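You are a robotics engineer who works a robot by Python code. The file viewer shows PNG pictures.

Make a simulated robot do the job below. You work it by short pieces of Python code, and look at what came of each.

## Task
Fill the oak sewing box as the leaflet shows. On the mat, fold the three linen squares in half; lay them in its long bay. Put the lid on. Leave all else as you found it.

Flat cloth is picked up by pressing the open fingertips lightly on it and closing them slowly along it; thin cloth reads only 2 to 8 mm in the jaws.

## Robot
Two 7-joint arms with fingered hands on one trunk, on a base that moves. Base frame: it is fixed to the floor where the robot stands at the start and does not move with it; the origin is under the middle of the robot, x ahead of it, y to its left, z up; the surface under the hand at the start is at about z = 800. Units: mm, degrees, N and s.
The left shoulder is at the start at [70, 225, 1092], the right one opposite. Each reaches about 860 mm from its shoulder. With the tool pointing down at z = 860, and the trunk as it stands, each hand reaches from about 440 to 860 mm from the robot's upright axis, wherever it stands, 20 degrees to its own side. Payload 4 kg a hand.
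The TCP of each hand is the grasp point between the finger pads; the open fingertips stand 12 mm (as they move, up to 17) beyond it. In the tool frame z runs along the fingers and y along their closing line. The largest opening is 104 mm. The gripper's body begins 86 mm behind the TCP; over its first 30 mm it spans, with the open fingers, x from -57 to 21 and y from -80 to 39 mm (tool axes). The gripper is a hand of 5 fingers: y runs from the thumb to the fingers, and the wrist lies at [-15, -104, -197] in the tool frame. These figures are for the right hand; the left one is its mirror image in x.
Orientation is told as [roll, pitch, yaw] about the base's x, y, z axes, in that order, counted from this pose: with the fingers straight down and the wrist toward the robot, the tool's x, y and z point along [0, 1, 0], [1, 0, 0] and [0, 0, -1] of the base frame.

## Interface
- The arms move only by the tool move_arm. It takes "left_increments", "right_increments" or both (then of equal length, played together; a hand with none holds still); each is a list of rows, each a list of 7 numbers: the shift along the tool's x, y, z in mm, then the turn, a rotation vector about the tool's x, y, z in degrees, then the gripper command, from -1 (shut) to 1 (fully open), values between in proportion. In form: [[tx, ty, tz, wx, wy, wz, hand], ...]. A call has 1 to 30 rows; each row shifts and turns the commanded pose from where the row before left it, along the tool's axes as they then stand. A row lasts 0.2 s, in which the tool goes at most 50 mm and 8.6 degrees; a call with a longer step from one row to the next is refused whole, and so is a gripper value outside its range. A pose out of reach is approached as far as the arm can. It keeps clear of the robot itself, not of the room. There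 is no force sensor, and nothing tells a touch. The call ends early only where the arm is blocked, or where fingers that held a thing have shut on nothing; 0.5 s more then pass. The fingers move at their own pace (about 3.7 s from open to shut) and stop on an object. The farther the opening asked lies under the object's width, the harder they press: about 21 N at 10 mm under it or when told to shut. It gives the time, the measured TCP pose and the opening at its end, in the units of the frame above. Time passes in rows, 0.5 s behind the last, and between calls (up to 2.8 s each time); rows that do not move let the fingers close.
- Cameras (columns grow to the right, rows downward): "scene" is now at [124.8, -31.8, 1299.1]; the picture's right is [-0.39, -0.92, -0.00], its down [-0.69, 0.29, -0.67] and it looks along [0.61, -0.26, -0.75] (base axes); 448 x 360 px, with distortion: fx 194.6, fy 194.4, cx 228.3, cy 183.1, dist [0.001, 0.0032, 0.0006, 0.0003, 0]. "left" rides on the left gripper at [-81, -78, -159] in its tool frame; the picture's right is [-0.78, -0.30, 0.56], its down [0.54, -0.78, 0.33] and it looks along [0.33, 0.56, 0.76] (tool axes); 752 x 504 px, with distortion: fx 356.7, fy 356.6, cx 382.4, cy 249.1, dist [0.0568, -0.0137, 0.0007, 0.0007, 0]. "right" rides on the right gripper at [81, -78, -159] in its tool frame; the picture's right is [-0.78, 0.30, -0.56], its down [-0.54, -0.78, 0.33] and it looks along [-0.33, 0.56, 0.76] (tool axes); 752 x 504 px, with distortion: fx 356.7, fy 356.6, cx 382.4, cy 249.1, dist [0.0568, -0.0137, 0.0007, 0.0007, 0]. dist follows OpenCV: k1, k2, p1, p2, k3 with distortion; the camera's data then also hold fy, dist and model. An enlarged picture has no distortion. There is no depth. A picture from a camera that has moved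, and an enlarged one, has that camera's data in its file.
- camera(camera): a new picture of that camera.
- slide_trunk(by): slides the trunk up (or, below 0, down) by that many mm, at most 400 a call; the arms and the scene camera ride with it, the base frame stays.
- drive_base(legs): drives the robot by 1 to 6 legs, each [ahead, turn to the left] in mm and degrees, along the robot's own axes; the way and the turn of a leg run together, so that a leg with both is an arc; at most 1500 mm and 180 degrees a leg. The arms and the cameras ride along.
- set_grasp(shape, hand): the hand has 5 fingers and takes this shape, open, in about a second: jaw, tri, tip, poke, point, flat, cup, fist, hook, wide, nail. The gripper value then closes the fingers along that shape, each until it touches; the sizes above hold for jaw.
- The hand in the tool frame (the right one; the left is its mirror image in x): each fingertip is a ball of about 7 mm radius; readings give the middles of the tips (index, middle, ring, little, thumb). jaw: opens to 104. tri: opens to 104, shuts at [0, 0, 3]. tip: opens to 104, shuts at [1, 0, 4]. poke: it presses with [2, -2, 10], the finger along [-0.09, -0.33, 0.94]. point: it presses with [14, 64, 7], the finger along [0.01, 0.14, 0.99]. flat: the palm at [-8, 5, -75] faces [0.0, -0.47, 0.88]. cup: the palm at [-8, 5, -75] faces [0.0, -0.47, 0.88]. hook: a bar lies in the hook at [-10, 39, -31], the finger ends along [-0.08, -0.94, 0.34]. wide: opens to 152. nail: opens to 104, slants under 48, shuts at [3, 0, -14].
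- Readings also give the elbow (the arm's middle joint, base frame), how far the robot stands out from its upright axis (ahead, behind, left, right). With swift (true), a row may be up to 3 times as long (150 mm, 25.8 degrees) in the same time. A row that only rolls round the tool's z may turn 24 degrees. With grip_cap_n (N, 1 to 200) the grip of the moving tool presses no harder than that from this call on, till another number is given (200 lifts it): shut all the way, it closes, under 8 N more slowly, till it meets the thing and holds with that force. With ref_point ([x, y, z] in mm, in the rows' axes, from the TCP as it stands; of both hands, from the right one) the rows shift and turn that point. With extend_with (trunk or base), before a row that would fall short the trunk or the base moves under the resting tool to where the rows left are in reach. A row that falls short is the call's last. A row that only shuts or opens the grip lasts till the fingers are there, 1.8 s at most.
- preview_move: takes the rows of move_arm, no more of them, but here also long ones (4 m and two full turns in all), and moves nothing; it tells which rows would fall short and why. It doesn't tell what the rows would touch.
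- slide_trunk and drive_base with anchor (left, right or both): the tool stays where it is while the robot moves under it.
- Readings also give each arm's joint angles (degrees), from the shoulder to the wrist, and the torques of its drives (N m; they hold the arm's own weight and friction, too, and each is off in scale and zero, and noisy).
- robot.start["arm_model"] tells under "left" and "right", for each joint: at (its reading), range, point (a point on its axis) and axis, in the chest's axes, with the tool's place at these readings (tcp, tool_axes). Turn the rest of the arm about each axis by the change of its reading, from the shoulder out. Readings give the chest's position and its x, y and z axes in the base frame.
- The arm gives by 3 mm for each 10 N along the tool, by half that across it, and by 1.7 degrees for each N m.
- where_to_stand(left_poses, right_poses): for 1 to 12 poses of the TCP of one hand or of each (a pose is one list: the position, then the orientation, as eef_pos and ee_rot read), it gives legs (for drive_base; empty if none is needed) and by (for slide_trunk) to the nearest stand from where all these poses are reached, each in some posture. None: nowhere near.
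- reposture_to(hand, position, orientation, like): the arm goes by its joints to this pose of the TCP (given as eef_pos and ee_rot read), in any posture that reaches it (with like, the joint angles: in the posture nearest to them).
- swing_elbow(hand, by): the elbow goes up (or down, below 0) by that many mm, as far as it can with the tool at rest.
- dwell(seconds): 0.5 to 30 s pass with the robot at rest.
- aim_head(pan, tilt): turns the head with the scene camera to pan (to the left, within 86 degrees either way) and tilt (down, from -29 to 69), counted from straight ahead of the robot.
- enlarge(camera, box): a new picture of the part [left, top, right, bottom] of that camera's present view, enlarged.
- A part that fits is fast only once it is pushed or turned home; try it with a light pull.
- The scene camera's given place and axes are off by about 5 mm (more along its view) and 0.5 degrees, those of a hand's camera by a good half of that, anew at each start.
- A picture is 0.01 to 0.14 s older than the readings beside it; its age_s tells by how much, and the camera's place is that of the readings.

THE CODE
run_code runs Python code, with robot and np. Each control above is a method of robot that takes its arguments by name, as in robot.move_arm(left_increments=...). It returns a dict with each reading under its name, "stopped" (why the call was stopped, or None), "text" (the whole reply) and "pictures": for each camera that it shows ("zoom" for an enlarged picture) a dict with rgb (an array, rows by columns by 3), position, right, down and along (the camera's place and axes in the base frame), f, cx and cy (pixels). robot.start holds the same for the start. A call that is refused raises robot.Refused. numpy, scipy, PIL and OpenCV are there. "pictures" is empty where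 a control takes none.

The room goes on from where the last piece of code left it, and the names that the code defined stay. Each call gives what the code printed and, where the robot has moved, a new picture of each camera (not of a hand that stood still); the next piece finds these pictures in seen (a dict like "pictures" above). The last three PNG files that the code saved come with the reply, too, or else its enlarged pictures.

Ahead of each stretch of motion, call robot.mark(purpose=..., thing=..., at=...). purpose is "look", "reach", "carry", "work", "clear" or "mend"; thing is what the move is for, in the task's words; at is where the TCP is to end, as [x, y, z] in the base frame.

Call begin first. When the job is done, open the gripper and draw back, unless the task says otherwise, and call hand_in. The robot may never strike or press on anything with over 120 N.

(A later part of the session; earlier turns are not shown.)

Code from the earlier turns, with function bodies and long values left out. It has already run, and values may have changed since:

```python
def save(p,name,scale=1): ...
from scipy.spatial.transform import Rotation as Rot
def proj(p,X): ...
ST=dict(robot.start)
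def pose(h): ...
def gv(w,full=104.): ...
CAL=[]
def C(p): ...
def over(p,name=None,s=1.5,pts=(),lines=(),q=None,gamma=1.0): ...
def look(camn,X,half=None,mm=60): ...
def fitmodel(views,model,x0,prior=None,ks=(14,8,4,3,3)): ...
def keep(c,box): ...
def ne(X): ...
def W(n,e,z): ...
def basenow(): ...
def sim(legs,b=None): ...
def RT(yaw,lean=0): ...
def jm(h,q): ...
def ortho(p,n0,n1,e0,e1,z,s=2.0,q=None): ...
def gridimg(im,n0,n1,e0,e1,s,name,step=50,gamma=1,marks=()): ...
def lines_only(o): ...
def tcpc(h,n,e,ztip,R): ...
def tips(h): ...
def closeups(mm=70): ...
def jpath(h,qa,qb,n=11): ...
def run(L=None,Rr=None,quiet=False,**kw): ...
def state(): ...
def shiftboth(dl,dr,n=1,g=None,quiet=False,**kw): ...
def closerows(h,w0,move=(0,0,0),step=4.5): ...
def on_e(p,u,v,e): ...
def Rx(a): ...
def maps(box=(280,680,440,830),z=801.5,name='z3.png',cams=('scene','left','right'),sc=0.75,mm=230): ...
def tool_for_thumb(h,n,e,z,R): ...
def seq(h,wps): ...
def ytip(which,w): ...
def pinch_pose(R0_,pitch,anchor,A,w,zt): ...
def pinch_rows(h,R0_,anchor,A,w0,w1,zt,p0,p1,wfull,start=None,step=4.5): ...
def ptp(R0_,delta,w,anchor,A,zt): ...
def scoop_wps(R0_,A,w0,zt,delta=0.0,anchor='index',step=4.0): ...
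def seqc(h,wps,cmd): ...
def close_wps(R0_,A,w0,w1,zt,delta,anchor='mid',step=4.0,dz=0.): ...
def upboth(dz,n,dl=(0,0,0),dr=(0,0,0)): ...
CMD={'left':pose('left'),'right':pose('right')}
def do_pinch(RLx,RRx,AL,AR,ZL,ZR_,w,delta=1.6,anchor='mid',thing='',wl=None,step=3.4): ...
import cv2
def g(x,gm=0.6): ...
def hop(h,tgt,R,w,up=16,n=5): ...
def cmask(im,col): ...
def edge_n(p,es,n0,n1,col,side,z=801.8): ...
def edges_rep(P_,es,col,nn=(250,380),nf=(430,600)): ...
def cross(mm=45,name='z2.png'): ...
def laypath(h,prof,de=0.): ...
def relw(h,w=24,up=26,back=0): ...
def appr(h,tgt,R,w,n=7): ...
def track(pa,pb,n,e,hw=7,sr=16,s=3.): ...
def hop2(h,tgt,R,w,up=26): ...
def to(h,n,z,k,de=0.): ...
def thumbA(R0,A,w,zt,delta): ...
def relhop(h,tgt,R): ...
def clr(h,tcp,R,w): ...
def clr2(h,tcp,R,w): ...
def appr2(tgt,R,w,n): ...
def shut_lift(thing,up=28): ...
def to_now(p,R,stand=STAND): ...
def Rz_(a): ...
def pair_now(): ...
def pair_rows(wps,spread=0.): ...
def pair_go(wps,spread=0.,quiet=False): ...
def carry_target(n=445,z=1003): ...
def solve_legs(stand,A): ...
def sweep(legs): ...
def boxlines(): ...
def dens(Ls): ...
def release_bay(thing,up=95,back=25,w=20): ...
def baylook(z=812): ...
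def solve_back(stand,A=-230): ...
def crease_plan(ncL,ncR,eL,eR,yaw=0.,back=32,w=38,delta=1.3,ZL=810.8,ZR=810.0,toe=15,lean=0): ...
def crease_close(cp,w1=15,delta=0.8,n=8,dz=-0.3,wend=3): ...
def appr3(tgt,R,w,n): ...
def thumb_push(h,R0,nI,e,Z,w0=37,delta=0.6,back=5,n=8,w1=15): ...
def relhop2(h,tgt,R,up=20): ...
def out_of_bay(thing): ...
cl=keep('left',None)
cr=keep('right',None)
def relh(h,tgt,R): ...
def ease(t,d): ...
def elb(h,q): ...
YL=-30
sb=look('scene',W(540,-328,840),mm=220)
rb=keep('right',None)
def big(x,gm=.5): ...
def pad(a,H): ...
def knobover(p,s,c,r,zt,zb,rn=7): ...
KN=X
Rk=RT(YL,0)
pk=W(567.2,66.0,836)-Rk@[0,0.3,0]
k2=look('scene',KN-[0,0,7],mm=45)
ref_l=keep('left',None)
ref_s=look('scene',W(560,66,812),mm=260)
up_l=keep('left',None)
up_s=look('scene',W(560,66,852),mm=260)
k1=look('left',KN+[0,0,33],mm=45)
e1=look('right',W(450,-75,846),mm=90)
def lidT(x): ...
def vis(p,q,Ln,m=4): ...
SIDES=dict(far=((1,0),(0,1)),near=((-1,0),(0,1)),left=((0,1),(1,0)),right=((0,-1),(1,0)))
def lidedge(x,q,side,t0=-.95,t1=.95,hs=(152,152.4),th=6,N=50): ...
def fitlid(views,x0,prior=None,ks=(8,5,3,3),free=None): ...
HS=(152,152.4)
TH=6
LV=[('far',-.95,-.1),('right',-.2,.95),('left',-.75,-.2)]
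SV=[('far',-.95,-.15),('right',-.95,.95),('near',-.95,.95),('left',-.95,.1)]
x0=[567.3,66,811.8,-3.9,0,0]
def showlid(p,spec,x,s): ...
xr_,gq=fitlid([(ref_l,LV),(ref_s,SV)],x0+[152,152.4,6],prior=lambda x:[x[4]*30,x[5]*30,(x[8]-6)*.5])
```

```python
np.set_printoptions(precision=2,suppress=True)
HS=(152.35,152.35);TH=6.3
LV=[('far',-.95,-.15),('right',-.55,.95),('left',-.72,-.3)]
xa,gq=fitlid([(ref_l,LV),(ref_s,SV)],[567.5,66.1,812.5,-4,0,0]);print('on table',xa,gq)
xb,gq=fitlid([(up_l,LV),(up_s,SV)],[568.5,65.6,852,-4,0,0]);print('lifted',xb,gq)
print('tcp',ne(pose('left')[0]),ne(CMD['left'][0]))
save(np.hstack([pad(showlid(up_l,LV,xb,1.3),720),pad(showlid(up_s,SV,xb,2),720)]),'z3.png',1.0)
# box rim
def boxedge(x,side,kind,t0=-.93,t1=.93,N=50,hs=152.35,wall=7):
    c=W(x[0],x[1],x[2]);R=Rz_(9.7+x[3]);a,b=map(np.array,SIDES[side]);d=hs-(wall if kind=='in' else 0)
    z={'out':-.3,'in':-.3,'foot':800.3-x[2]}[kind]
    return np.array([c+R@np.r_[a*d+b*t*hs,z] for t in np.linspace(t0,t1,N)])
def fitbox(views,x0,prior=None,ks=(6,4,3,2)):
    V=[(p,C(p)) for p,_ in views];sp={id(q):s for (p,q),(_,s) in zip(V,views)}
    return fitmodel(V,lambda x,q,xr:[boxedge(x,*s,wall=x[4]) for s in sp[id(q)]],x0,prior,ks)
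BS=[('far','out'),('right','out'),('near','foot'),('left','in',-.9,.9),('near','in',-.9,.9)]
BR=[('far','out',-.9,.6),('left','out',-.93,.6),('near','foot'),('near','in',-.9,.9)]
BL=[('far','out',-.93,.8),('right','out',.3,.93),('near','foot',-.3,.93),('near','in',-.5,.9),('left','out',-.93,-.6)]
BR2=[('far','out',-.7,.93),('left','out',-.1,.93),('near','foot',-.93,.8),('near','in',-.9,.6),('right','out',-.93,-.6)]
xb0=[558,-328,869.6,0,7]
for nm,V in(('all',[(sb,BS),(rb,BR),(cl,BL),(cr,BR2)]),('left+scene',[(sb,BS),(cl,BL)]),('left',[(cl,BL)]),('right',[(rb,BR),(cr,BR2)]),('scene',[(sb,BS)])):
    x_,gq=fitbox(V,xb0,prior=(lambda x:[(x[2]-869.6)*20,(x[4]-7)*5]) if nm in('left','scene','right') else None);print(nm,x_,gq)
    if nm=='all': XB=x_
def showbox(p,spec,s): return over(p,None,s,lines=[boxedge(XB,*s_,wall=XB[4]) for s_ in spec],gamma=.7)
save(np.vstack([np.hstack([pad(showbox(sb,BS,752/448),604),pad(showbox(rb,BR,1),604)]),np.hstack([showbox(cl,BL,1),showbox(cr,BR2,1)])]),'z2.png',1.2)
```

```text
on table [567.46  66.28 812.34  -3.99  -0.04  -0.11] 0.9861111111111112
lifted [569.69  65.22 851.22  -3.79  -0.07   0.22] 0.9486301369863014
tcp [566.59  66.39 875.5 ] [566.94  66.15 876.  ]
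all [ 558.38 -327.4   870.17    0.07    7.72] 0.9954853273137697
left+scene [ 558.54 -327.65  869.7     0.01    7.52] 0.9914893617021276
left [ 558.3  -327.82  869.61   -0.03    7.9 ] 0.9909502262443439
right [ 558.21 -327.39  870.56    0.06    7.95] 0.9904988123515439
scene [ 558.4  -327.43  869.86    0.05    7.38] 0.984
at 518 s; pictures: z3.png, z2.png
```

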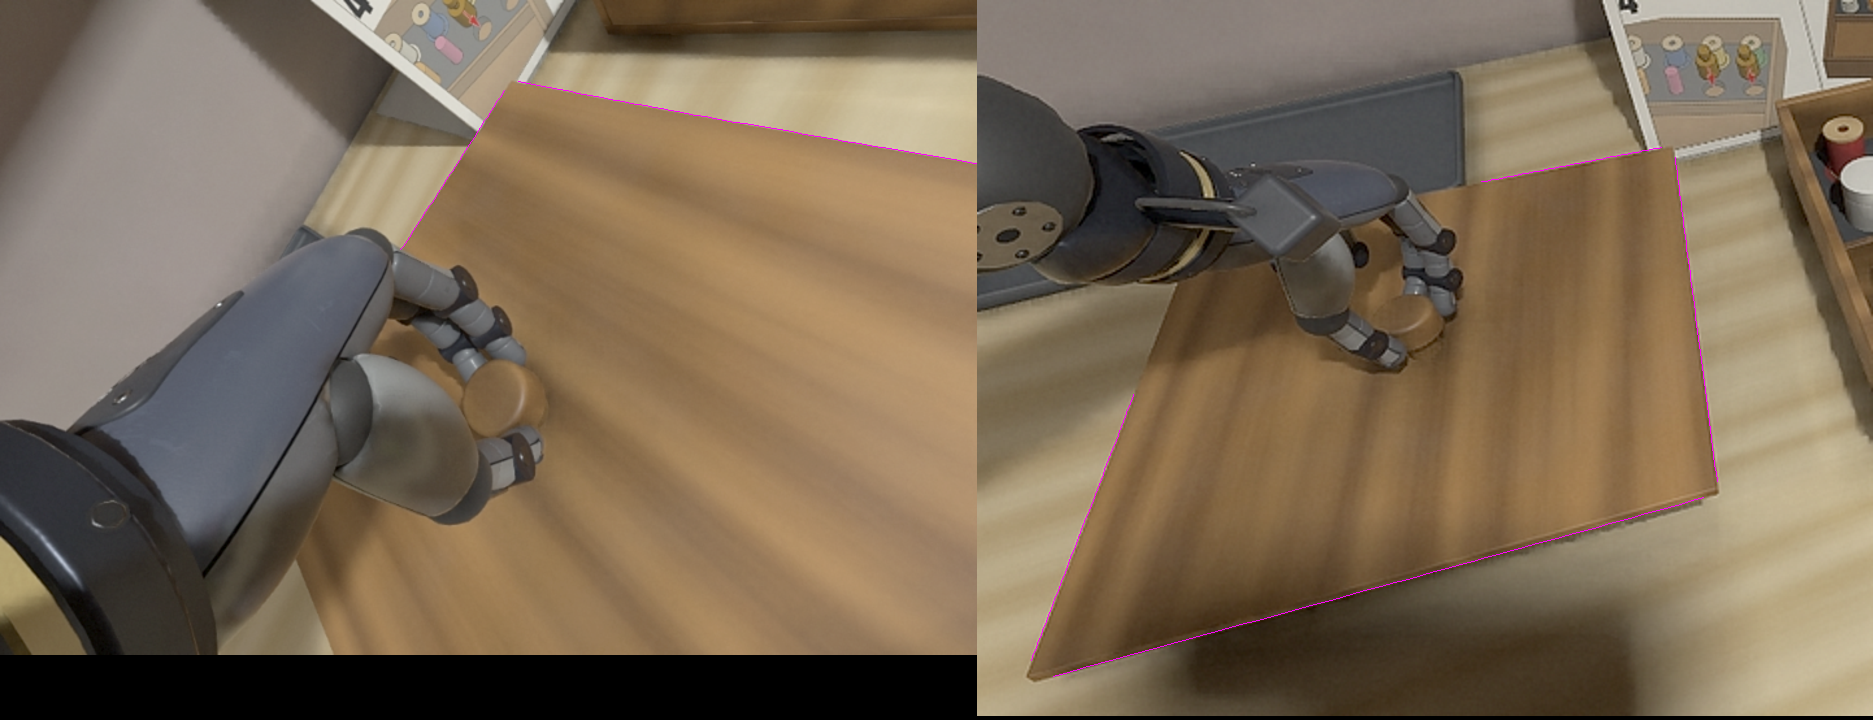

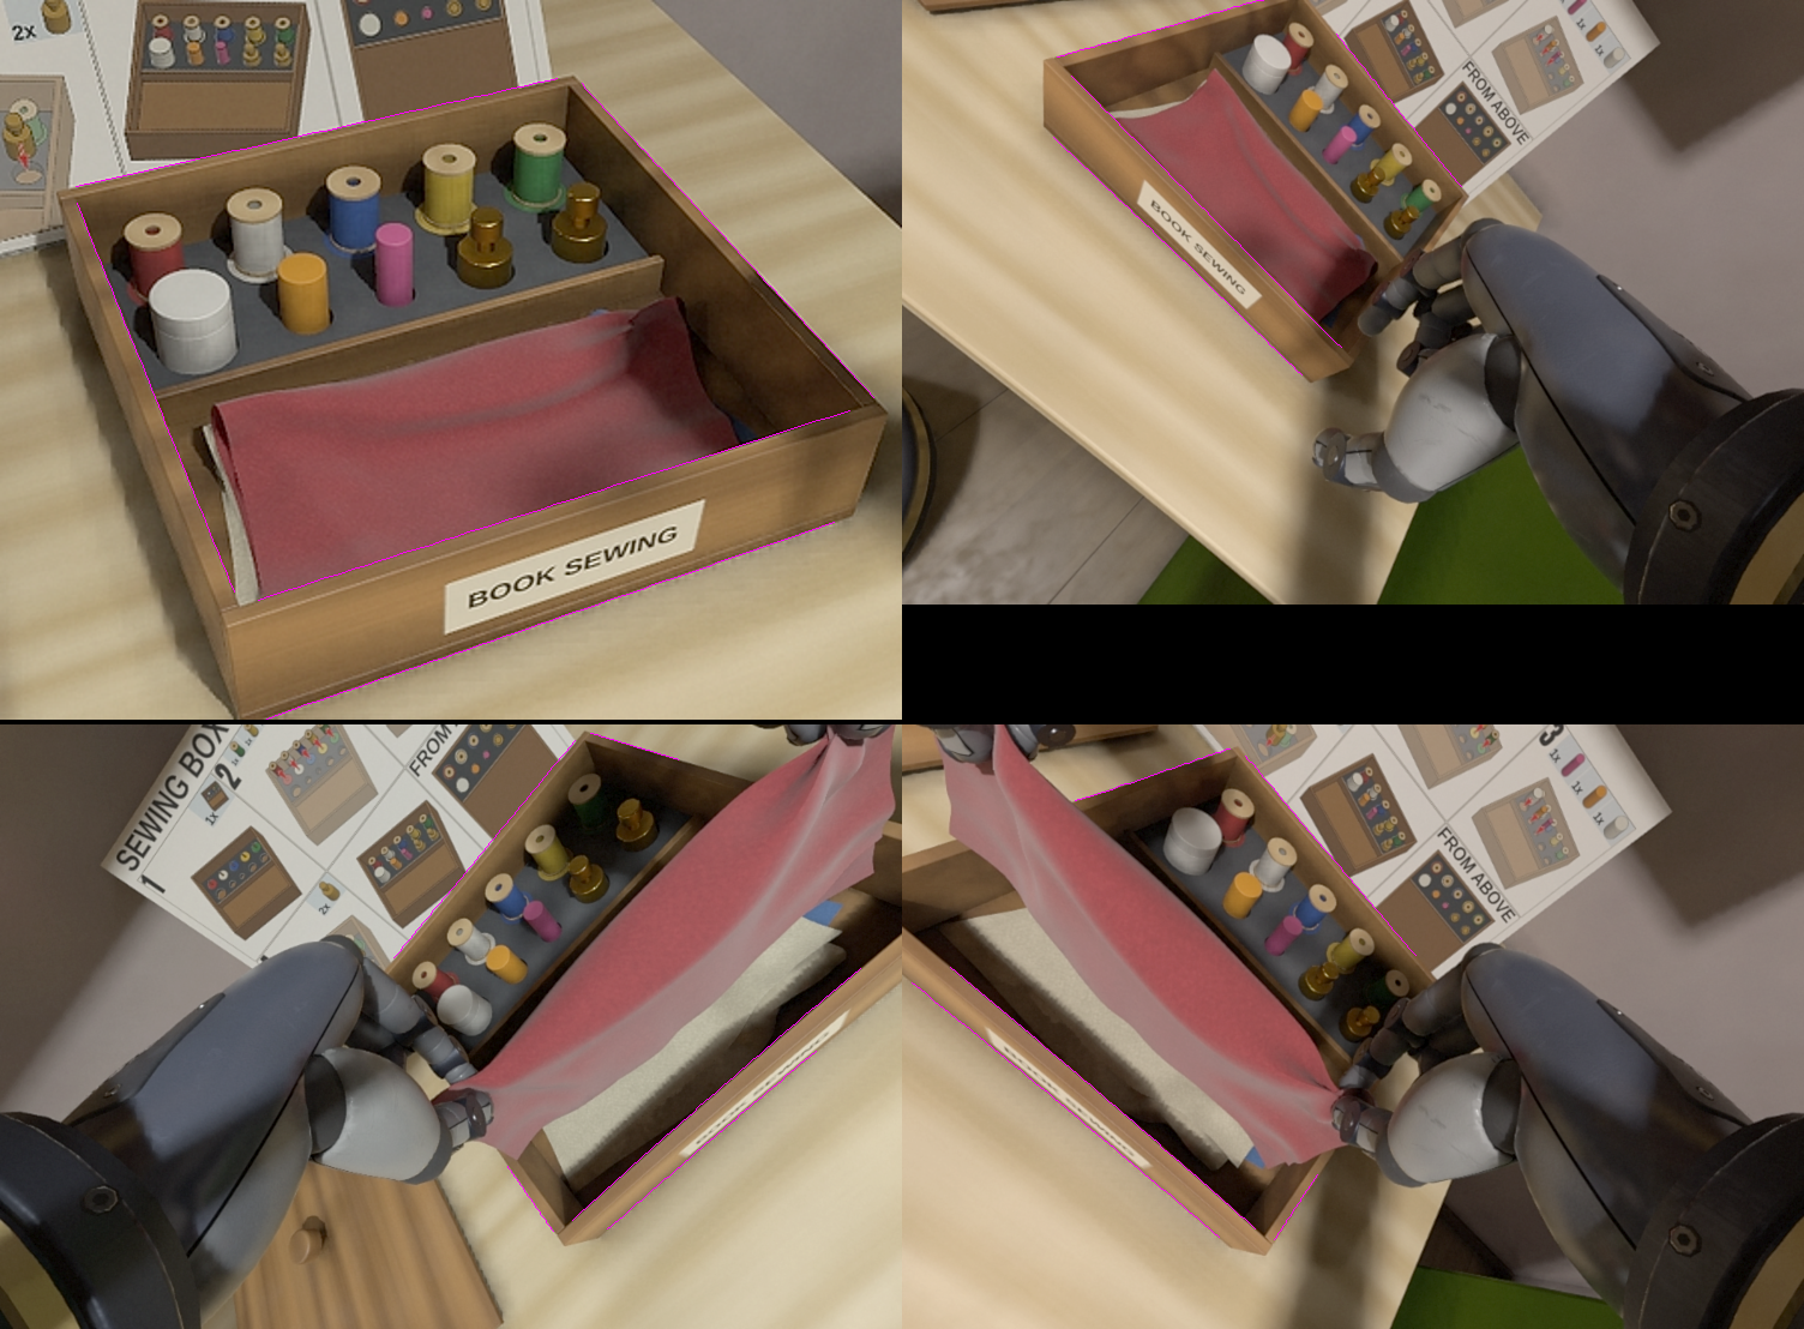

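```python
def hand_for(xnow,xt,cmd):
    c0,R0=lidT(xnow);c1,R1=lidT(xt);D=R1@R0.T
    return c1+D@(cmd[0]-c0),D@cmd[1]
cmd0=CMD['left']
def H(n,e,z,yw): return hand_for(xb,[n,e,z,yw,-0.03,0.0],cmd0)
TG=(558.4,-327.5)
wps=[(*H(565,52,890,-3.3),2),(*H(559,5,912,-2.6),2),(*H(556,-230,918,-.5),6),(*H(558,-305,912,0),3),(*H(*TG,902,.05),2),(*H(*TG,889,.05),2)]
robot.mark(purpose="carry", thing="lid", at=H(*TG,876.3,.05)[0].tolist())
r=run(seqc('left',wps,CMD['left']),None);state();print(ST['left_joint torques'])
hl=keep('left',None);hs_=look('scene',W(540,-328,880),mm=220);hr=keep('right',None)
SV2=[('far',-.95,-.4),('right',-.95,.95),('near',-.95,.95),('left',-.95,-.3)]
xc,gq=fitlid([(hl,LV)],[*TG,889,.05,0,0],prior=lambda x:[(x[2]-889)*2,x[4]*3,x[5]*3]);print(xc,gq)
save(np.hstack([pad(showlid(hl,LV,xc,1.2),720),pad(showlid(hs_,SV2,xc,2),720)]),'z3.png',1.0)
```

```text
t 522.2 stopped=None
 left [602.6, -228.3, 912.8] [0.3, -0.1, -16.5] w=25.7 q=[90.4, 14.0, -86.4, 80.1, 56.2, -77.2, 65.4] elbow=[428.0, 116.0, 1090.0]
 right [392.7, -381.2, 999.8] [0.3, -0.1, 24.6] w=48.6 q=[92.4, 65.9, -71.1, 120.7, 90.2, -72.3, 19.3] elbow=[77.0, -628.0, 1100.0]
 base [-22.3, -71.6, -13.0] chest [-20.8, -73.4, 1087.0]
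left tips [[570.0, -342.7, 909.2], [539.3, -318.3, 910.8]] w 25.7 tq [20.85, -0.65, 8.27, -1.81]
right tips [[353.5, -433.0, 996.3], [290.6, -451.0, 996.7]] w 48.6 tq [11.21, 0.09, 4.19, -1.05]
[20.85, -0.65, 8.27, -1.81, -0.95, 0.24, -0.01]
[ 558.39 -327.29  889.     -0.1     0.27    0.04] 1.0
at 522 s; pictures: scene, left, z3.png
```

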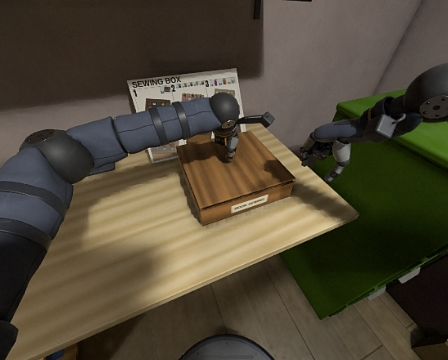

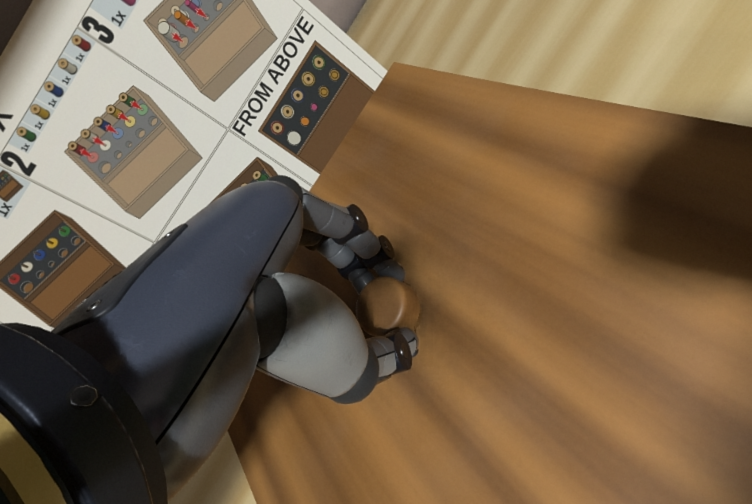

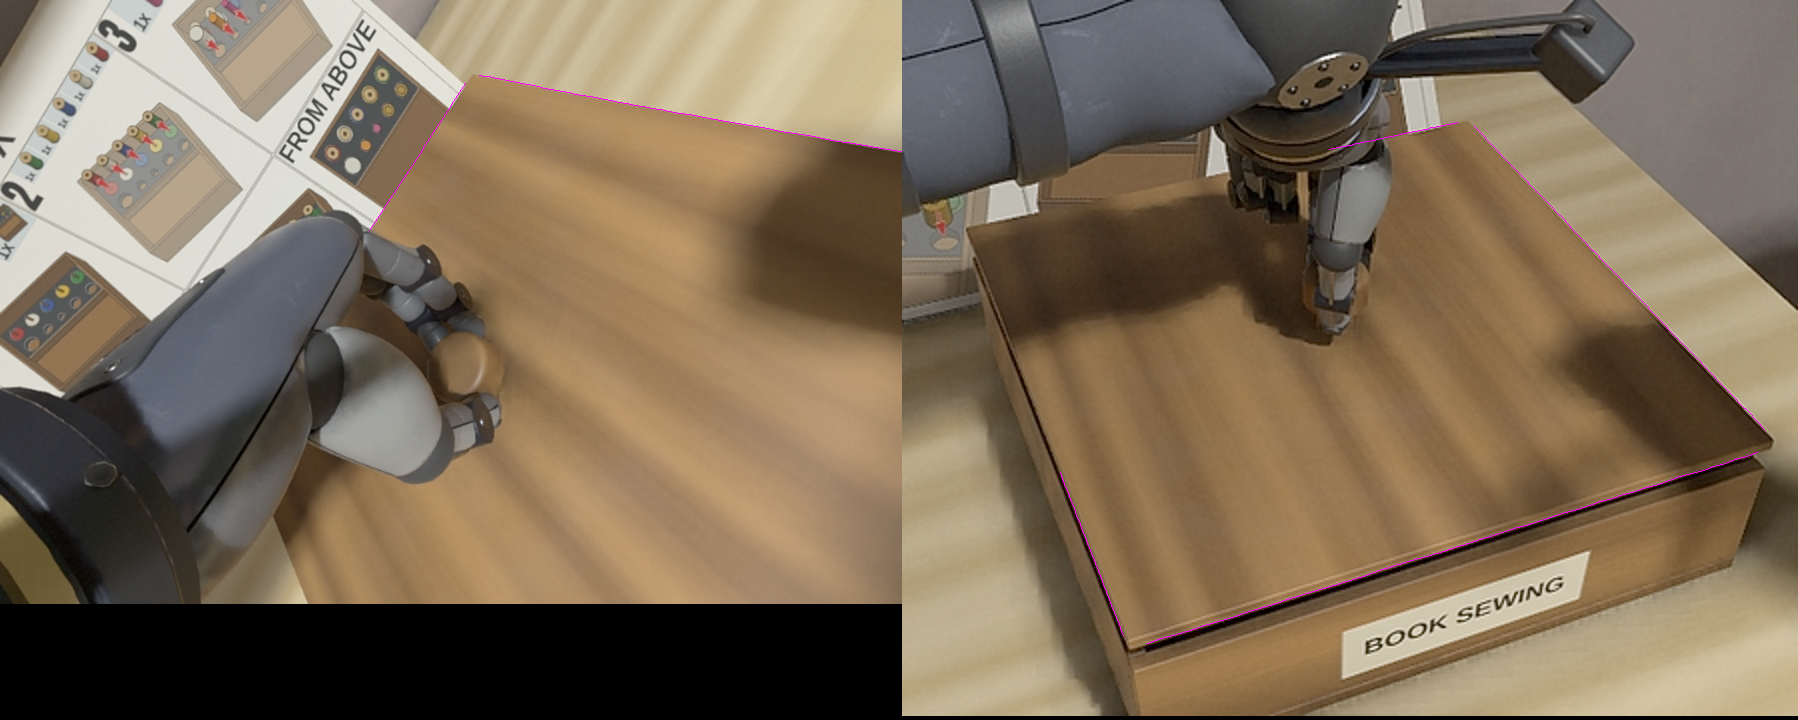

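```python
SV2=[('far',-.95,-.72),('far',.15,.95),('right',-.95,.95),('near',-.95,.95),('left',-.95,.95)]
RV=[('far',-.9,.5),('left',-.95,.3),('near',-.85,.95)]
for nm,V in(('all',[(hl,LV),(hs_,SV2),(hr,RV)]),('l+s',[(hl,LV),(hs_,SV2)]),('s+r',[(hs_,SV2),(hr,RV)])):
    x_,gq=fitlid(V,xc,ks=(3,3,2));print(nm,x_,gq)
    if nm=='all': xc2=x_
z1=look('right',W(406,-175,875),mm=45);z2=look('right',W(406,-470,875),mm=45);z3=look('scene',W(406,-175,875),mm=45);z4=look('scene',W(406,-480,875),mm=45)
def rect(x,dz,d=0):
    c,R=lidT(x);h=152.35-d;return np.array([c+R@[a*h,b*h,dz] for a,b in((1,1),(1,-1),(-1,-1),(-1,1),(1,1))])
xbx=[*XB[:4],0,0]
def ov(p): return pad(over(p,None,752/p['rgb'].shape[1],lines=dens([rect(xc2,0),rect(xbx,0)]),gamma=.55),604)
save(np.vstack([np.hstack([ov(z1)[:504],ov(z2)[:504]]),np.hstack([ov(z3),ov(z4)])]),'z2.png',1.1)
```

```text
all [ 558.74 -327.21  888.97   -0.11    0.3     0.14] 0.9891304347826086
l+s [ 558.83 -327.42  888.44   -0.07    0.23    0.01] 0.9912790697674418
s+r [ 558.88 -327.07  888.8    -0.01    0.39    0.12] 0.9860335195530726
at 522 s; pictures: z2.png
```

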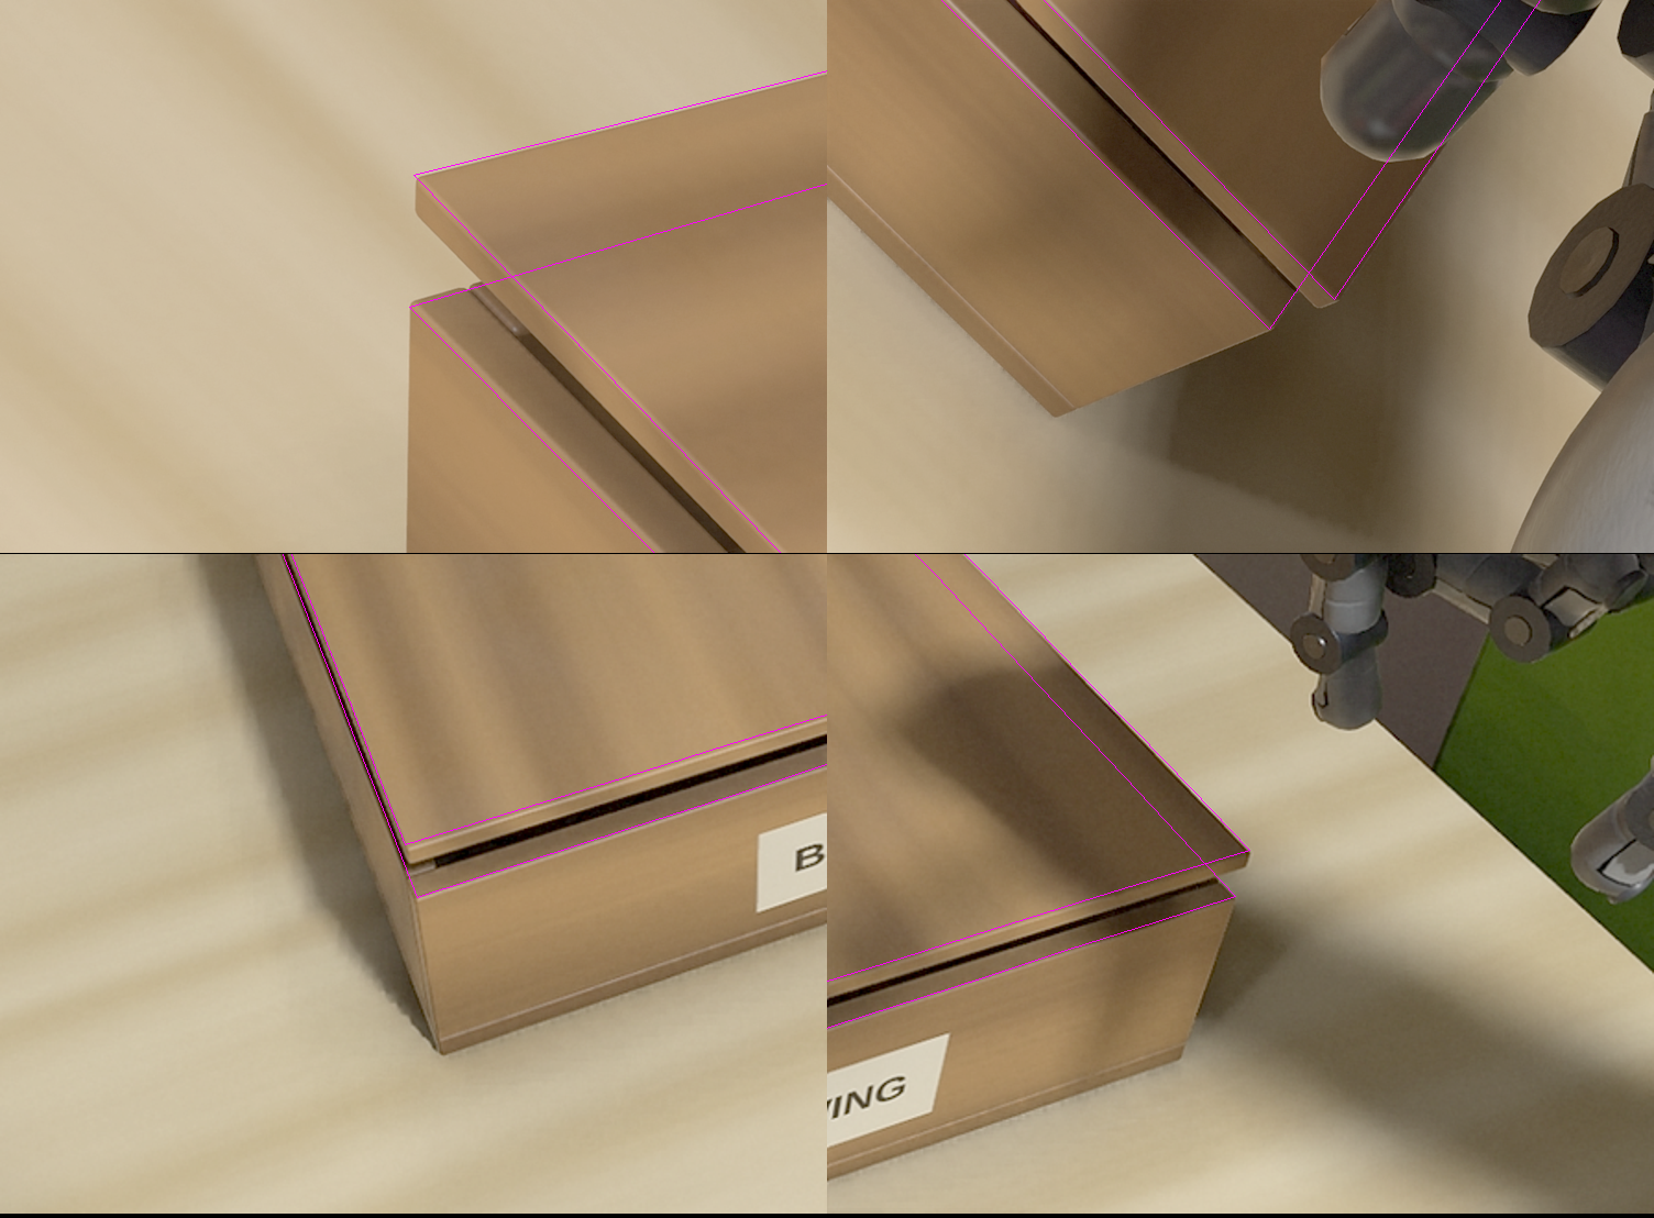

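```python
cmd1=CMD['left']
def H2(z): return hand_for(xc2,[558.4,-327.4,z,.05,0,0],cmd1)
robot.mark(purpose="carry", thing="lid", at=H2(876.2)[0].tolist())
r=run(seqc('left',[(*H2(884),2),(*H2(876.2),4),(*H2(873.2),2)],CMD['left']),None);state();print(ST['left_joint torques'],ne(pose('left')[0]),ne(CMD['left'][0]))
hl=keep('left',None);hs_=look('scene',W(540,-328,876),mm=220);hr=keep('right',None)
RV=[('far',-.9,.5),('left',-.95,.3)];SV3=[('far',-.95,-.72),('far',.15,.95),('right',-.95,.95)]
xd,gq=fitlid([(hl,LV),(hs_,SV3),(hr,RV)],[558.4,-327.4,876.5,0,0,0],ks=(6,3,3,2));print(xd,gq)
z1=look('right',W(406,-175,872),mm=45);z2=look('right',W(406,-470,872),mm=45);z3=look('scene',W(406,-175,872),mm=45);z4=look('scene',W(406,-480,872),mm=45)
save(np.vstack([np.hstack([pad(big(z1,.55),504),pad(big(z2,.55),504)]),np.hstack([pad(big(z3,.55),604),pad(big(z4,.55),604)])]),'z2.png',1.1)
```

```text
t 523.9 stopped=None
 left [602.5, -228.9, 905.5] [-0.3, -0.9, -16.4] w=25.7 q=[89.2, 14.3, -86.6, 80.7, 54.6, -76.1, 66.4] elbow=[428.0, 117.0, 1084.0]
 right [391.4, -380.7, 1000.4] [0.2, -0.1, 24.6] w=48.6 q=[92.3, 65.9, -71.1, 120.7, 90.2, -72.3, 19.3] elbow=[77.0, -628.0, 1100.0]
 base [-22.4, -71.6, -13.0] chest [-22.3, -72.9, 1087.1]
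left tips [[570.7, -343.5, 902.4], [539.2, -321.5, 903.8]] w 25.7 tq [13.53, -1.71, 3.83, -2.05]
right tips [[352.3, -432.3, 996.9], [289.4, -450.3, 997.3]] w 48.6 tq [11.0, 0.21, 4.26, -0.96]
[13.53, -1.71, 3.83, -2.05, -0.24, -0.06, -0.04] [ 555.32 -327.14  905.5 ] [ 555.09 -326.85  898.  ]
[ 547.29 -331.77  880.55    2.66    2.3    -0.99] 0.901840490797546
at 524 s; pictures: scene, left, z2.png
```

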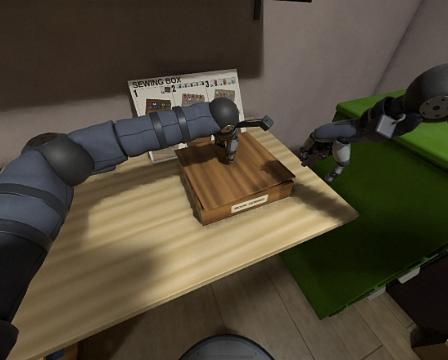

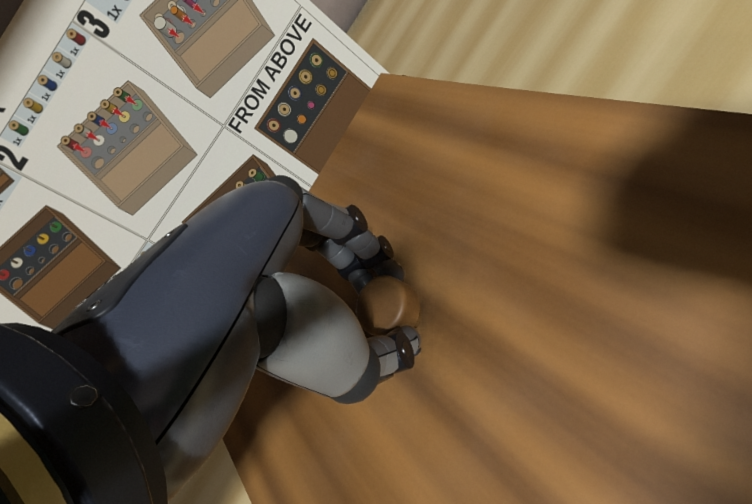

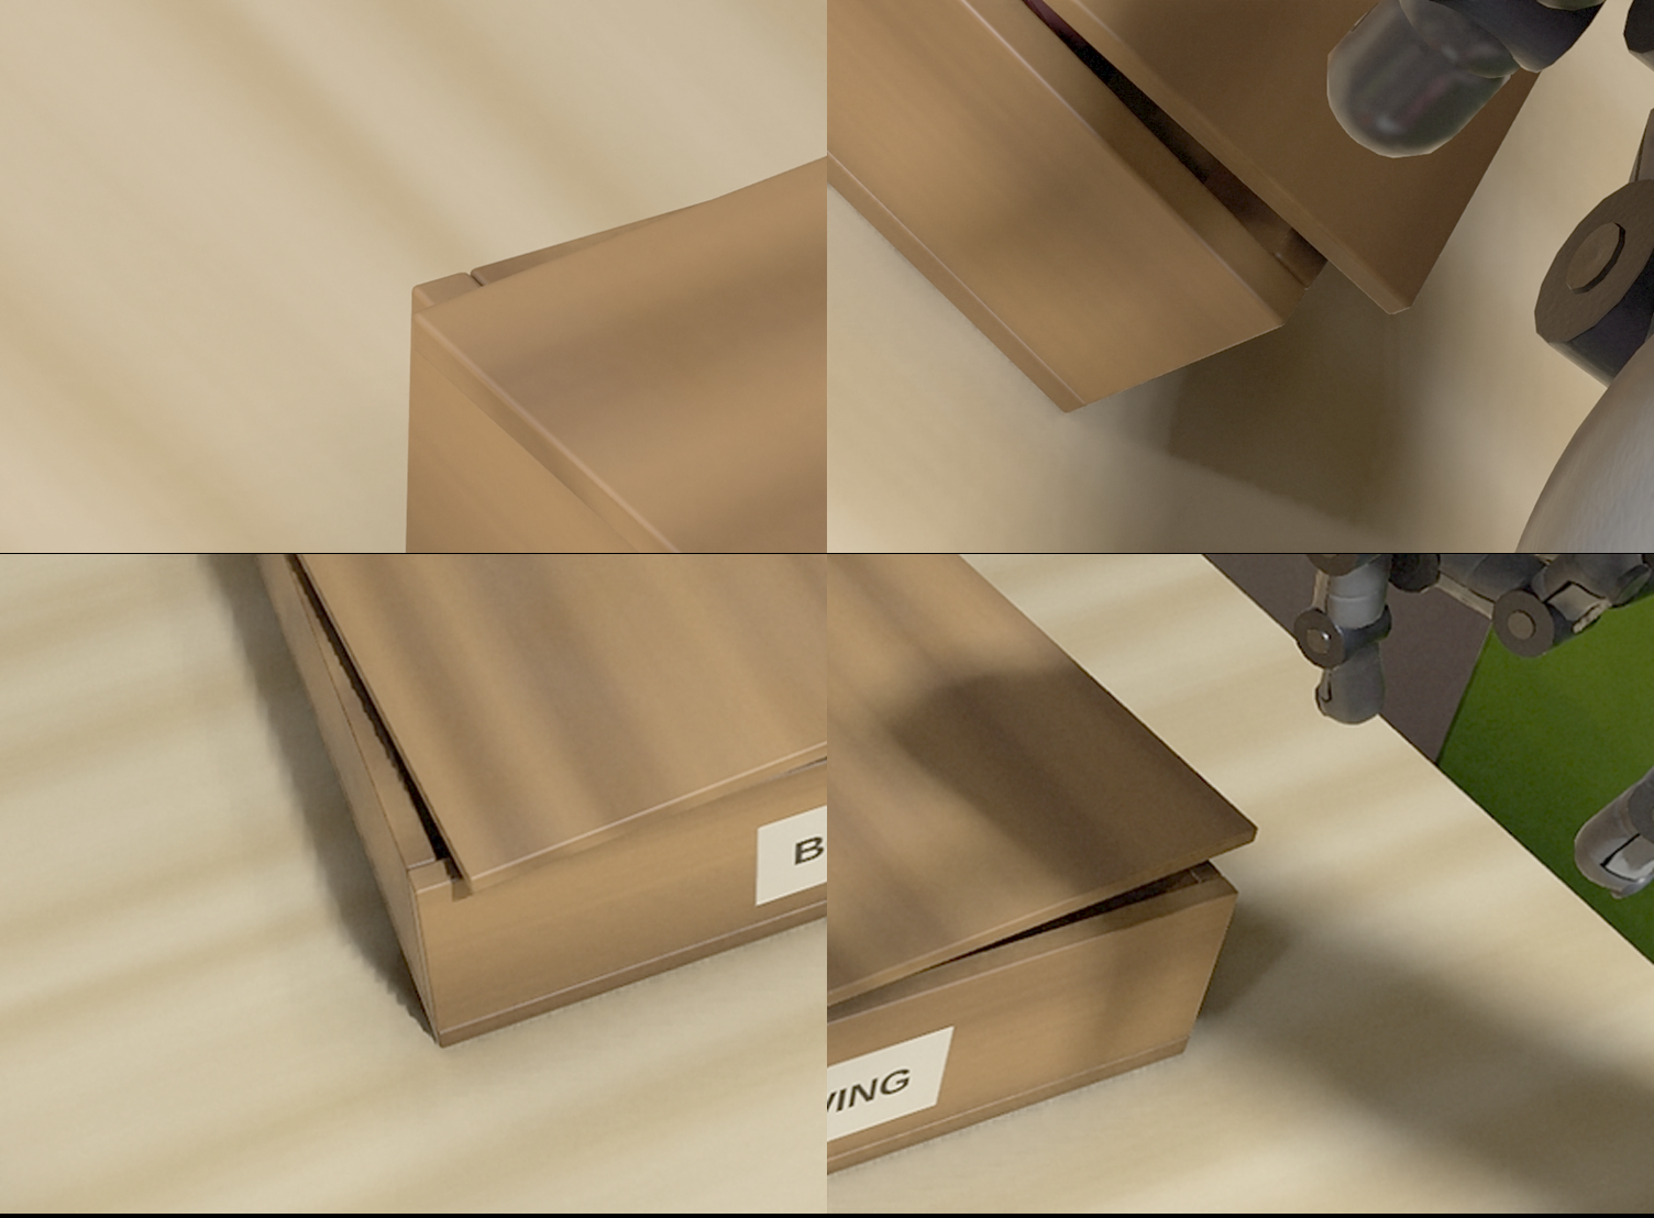

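```python
SV4=[('far',-.95,-.72),('far',.15,.95),('right',-.95,.95),('near',-.95,-.2),('left',-.95,.6)]
RV4=[('far',-.9,.5),('left',-.6,.3)]
best=None
for y0_ in(2.5,3.5,4.5):
    xd,gq=fitlid([(hl,LV),(hs_,SV4),(hr,RV4)],[558,-329,882,y0_,0,0],ks=(10,6,3,3,2));print(xd,gq)
    if best is None or gq>best[1]: best=(xd,gq)
xd=best[0]
def ov2(p,s,x): return over(p,None,s,lines=dens([rect(x,0),rect(xbx,0),rect(xbx,-70)[2:]]),gamma=.55)
save(np.hstack([pad(ov2(hl,1.2,xd),760),pad(ov2(hs_,2.1,xd),760)]),'z3.png',1.0)
save(ov2(hr,2,xd),'z1.png',1.0)
print(ST['left_fingertips'])
```

```text
[ 558.01 -328.25  882.51    3.83   -0.04    0.08] 0.9794050343249427
[ 558.01 -328.25  882.52    3.82   -0.04    0.08] 0.977116704805492
[ 558.01 -328.25  882.52    3.82   -0.05    0.08] 0.9794050343249427
[[-7.9, 21.0, 3.5], [8.6, 20.0, 3.6], [24.9, -3.6, -66.0], [36.6, -5.9, -70.5], [-2.0, -17.0, 1.4]]
at 524 s; pictures: z3.png, z1.png
```

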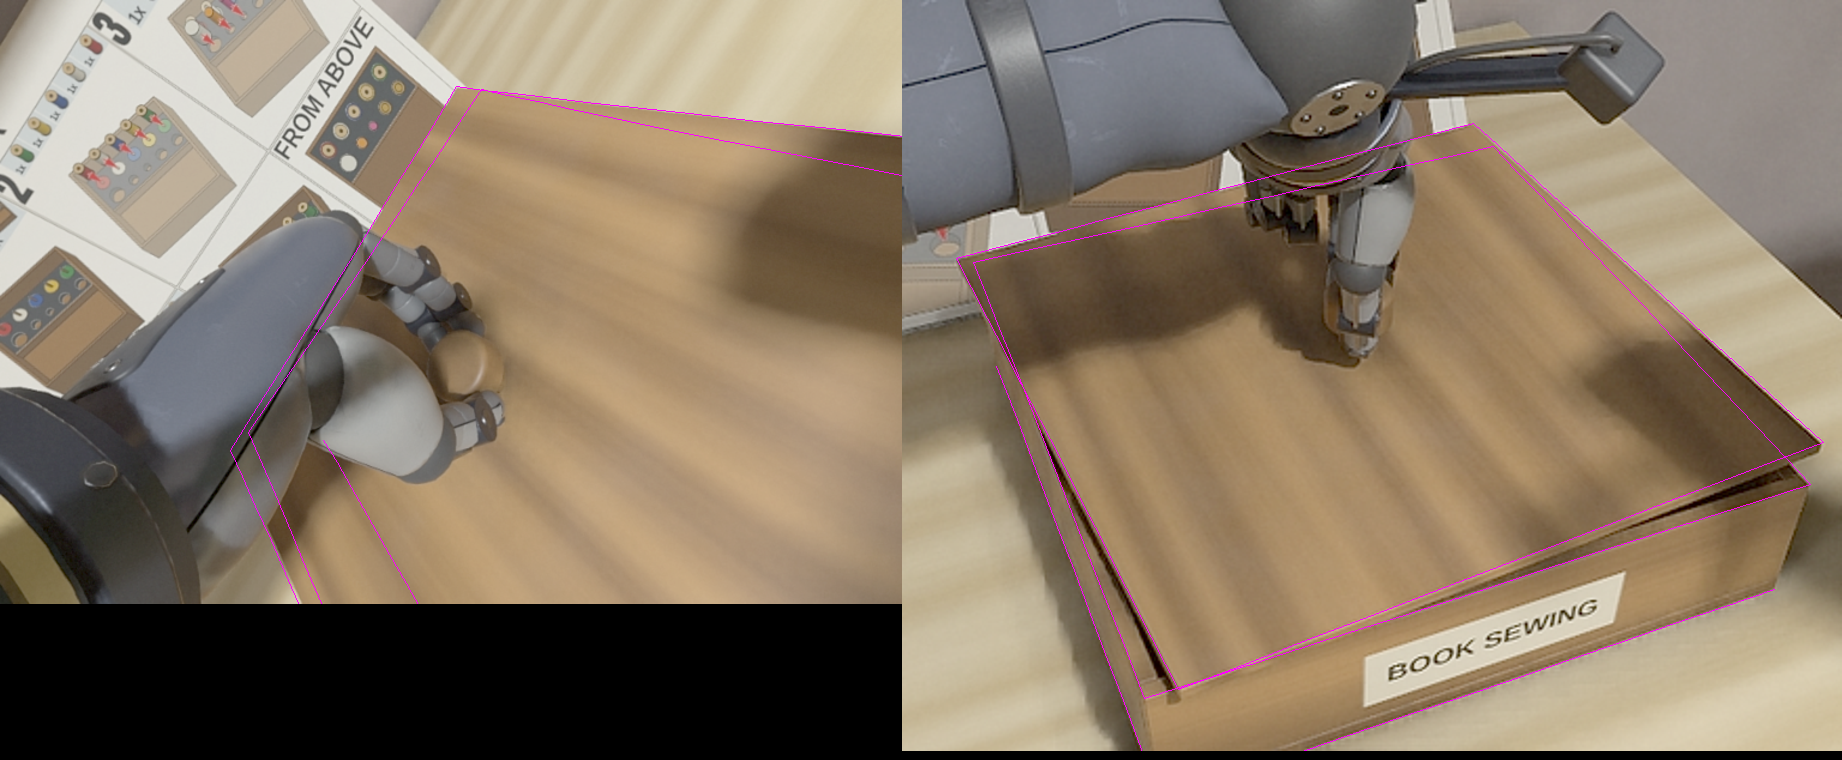

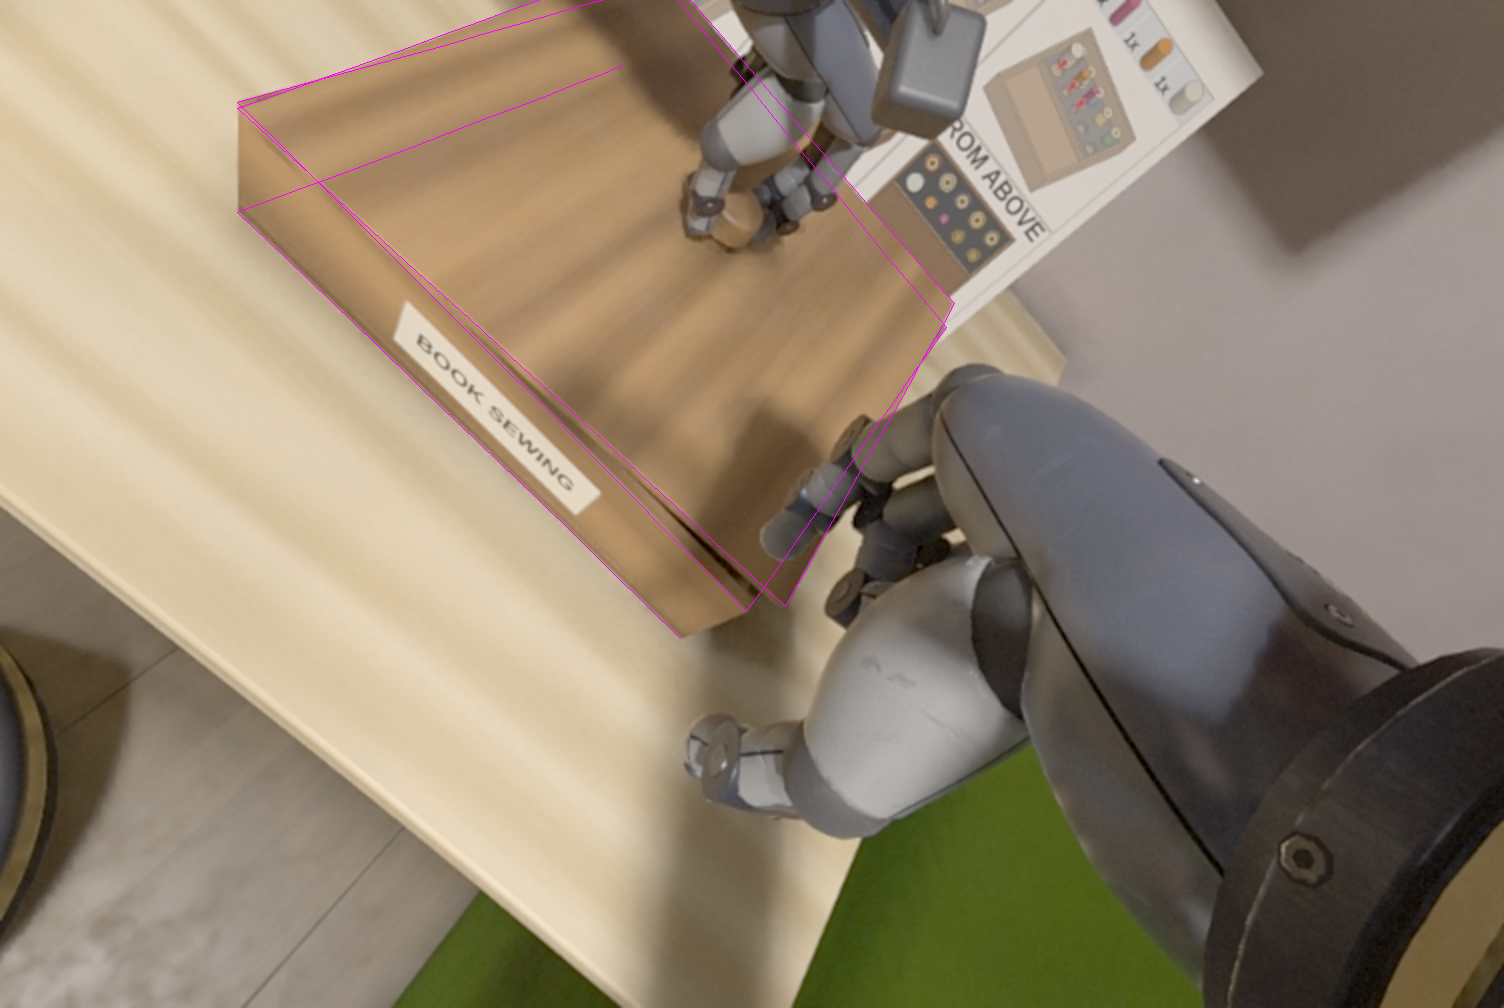

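```python
print(len(CAL),type(CAL[0]),CAL[0].keys() if isinstance(CAL[0],dict) else None)
xl0=[567.46,66.2,812.4,-4.0,0,0];c_,R_=lidT(xl0);cand=[]
for i,p in enumerate(CAL):
    try: q=C(p)
    except Exception as ex: continue
    cl_=R_.T@(q['position']-c_)
    for sd,(a,b) in SIDES.items():
        a=np.array(a);b=np.array(b);d=cl_[:2]@a-152.4
        if d<=0: continue
        el=np.degrees(np.arctan2(cl_[2]+6,d))
        if el>37: continue
        Ln=np.array([c_+R_@np.r_[(a+b*t)*152.4,-9] for t in np.linspace(-1,1,21)]);v=vis(p,q,Ln)
        if v.sum()>=3:
            dist=np.linalg.norm(Ln[v].mean(0)-q['position']);cand.append((round(el,1),i,sd,int(v.sum()),round(dist/p['f'],2),p['rgb'].shape[1]))
cand.sort(key=lambda t:t[4]);print(len(cand));print(cand[:60])
```

```text
532 <class 'dict'> dict_keys(['position', 'right', 'down', 'along', 'f', 'cx', 'cy', 'age_s', 'rgb', 'cam', 'tcp', 'R'])
37
[(np.float64(30.3), 131, 'left', 16, np.float64(1.26), 752), (np.float64(32.0), 134, 'left', 16, np.float64(1.26), 752), (np.float64(30.7), 225, 'left', 10, np.float64(1.26), 752), (np.float64(34.1), 228, 'left', 14, np.float64(1.26), 752), (np.float64(31.5), 149, 'left', 17, np.float64(1.29), 752), (np.float64(29.3), 137, 'left', 18, np.float64(1.31), 752), (np.float64(34.7), 160, 'left', 17, np.float64(1.31), 752), (np.float64(30.0), 200, 'left', 17, np.float64(1.34), 752), (np.float64(27.3), 458, 'left', 5, np.float64(1.34), 752), (np.float64(29.9), 163, 'left', 11, np.float64(1.35), 752), (np.float64(33.7), 180, 'left', 21, np.float64(1.36), 752), (np.float64(33.7), 191, 'left', 21, np.float64(1.36), 752), (np.float64(26.9), 451, 'left', 3, np.float64(1.36), 752), (np.float64(29.9), 203, 'left', 15, np.float64(1.37), 752), (np.float64(23.2), 231, 'left', 3, np.float64(1.37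), 752), (np.float64(30.7), 465, 'left', 5, np.float64(1.37), 752), (np.float64(21.9), 162, 'left', 3, np.float64(1.38), 752), (np.float64(22.0), 167, 'left', 3, np.float64(1.38), 752), (np.float64(36.0), 174, 'left', 21, np.float64(1.38), 752), (np.float64(29.9), 168, 'left', 7, np.float64(1.4), 752), (np.float64(31.2), 152, 'left', 21, np.float64(1.41), 752), (np.float64(22.3), 224, 'left', 3, np.float64(1.42), 752), (np.float64(25.0), 227, 'left', 3, np.float64(1.42), 752), (np.float64(25.3), 464, 'left', 3, np.float64(1.43), 752), (np.float64(19.2), 296, 'left', 6, np.float64(2.33), 752), (np.float64(13.7), 255, 'left', 4, np.float64(2.38), 752), (np.float64(13.7), 258, 'left', 4, np.float64(2.38), 752), (np.float64(29.0), 398, 'left', 3, np.float64(2.38), 752), (np.float64(13.6), 242, 'left', 3, np.float64(2.39), 752), (np.float64(13.6), 245, 'left', 3, np.float64(2.39), 752), (np.float64(14.0), 265, 'left', 4, np.float64(2.4), 752), (np.float64(18.4), 301, 'left', 5, np.float64(2.45), 752), (np.float64(11.5), 304, 'left', 3, np.float64(2.62), 752), (np.float64(11.5), 307, 'left', 3, np.float64(2.63), 752), (np.float64(11.9), 343, 'left', 5, np.float64(2.63), 752), (np.float64(10.4), 360, 'left', 4, np.float64(2.73), 752), (np.float64(10.4), 353, 'left', 3, np.float64(2.74), 752)]
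at 524 s; pictures: none, as the robot has not moved
```

```python
tiles=[]
for i in (131,225,137,200,458,163,231,162,296,255,304,360):
    p=CAL[i];q=C(p);Ln=np.array([c_+R_@np.r_[152.4*t,152.4,-9] for t in np.linspace(-1,1,21)]);v=vis(p,q,Ln);uv=proj(q,Ln[v]);u0,v0=uv.mean(0)
    im=over(p,None,2,pts=list(Ln[v][::4]+[0,0,25]),gamma=.6);u0=int(np.clip(u0*2,250,im.shape[1]-250));v0=int(np.clip(v0*2,200,im.shape[0]-200))
    t_=im[v0-200:v0+200,u0-250:u0+250].copy();cv2.putText(t_,str(i),(5,25),0,.8,(255,255,0),2);tiles.append(t_)
save(np.vstack([np.hstack(tiles[k:k+4]) for k in(0,4,8)]),'z2.png',1.0)
```

```text
at 524 s; pictures: z2.png
```

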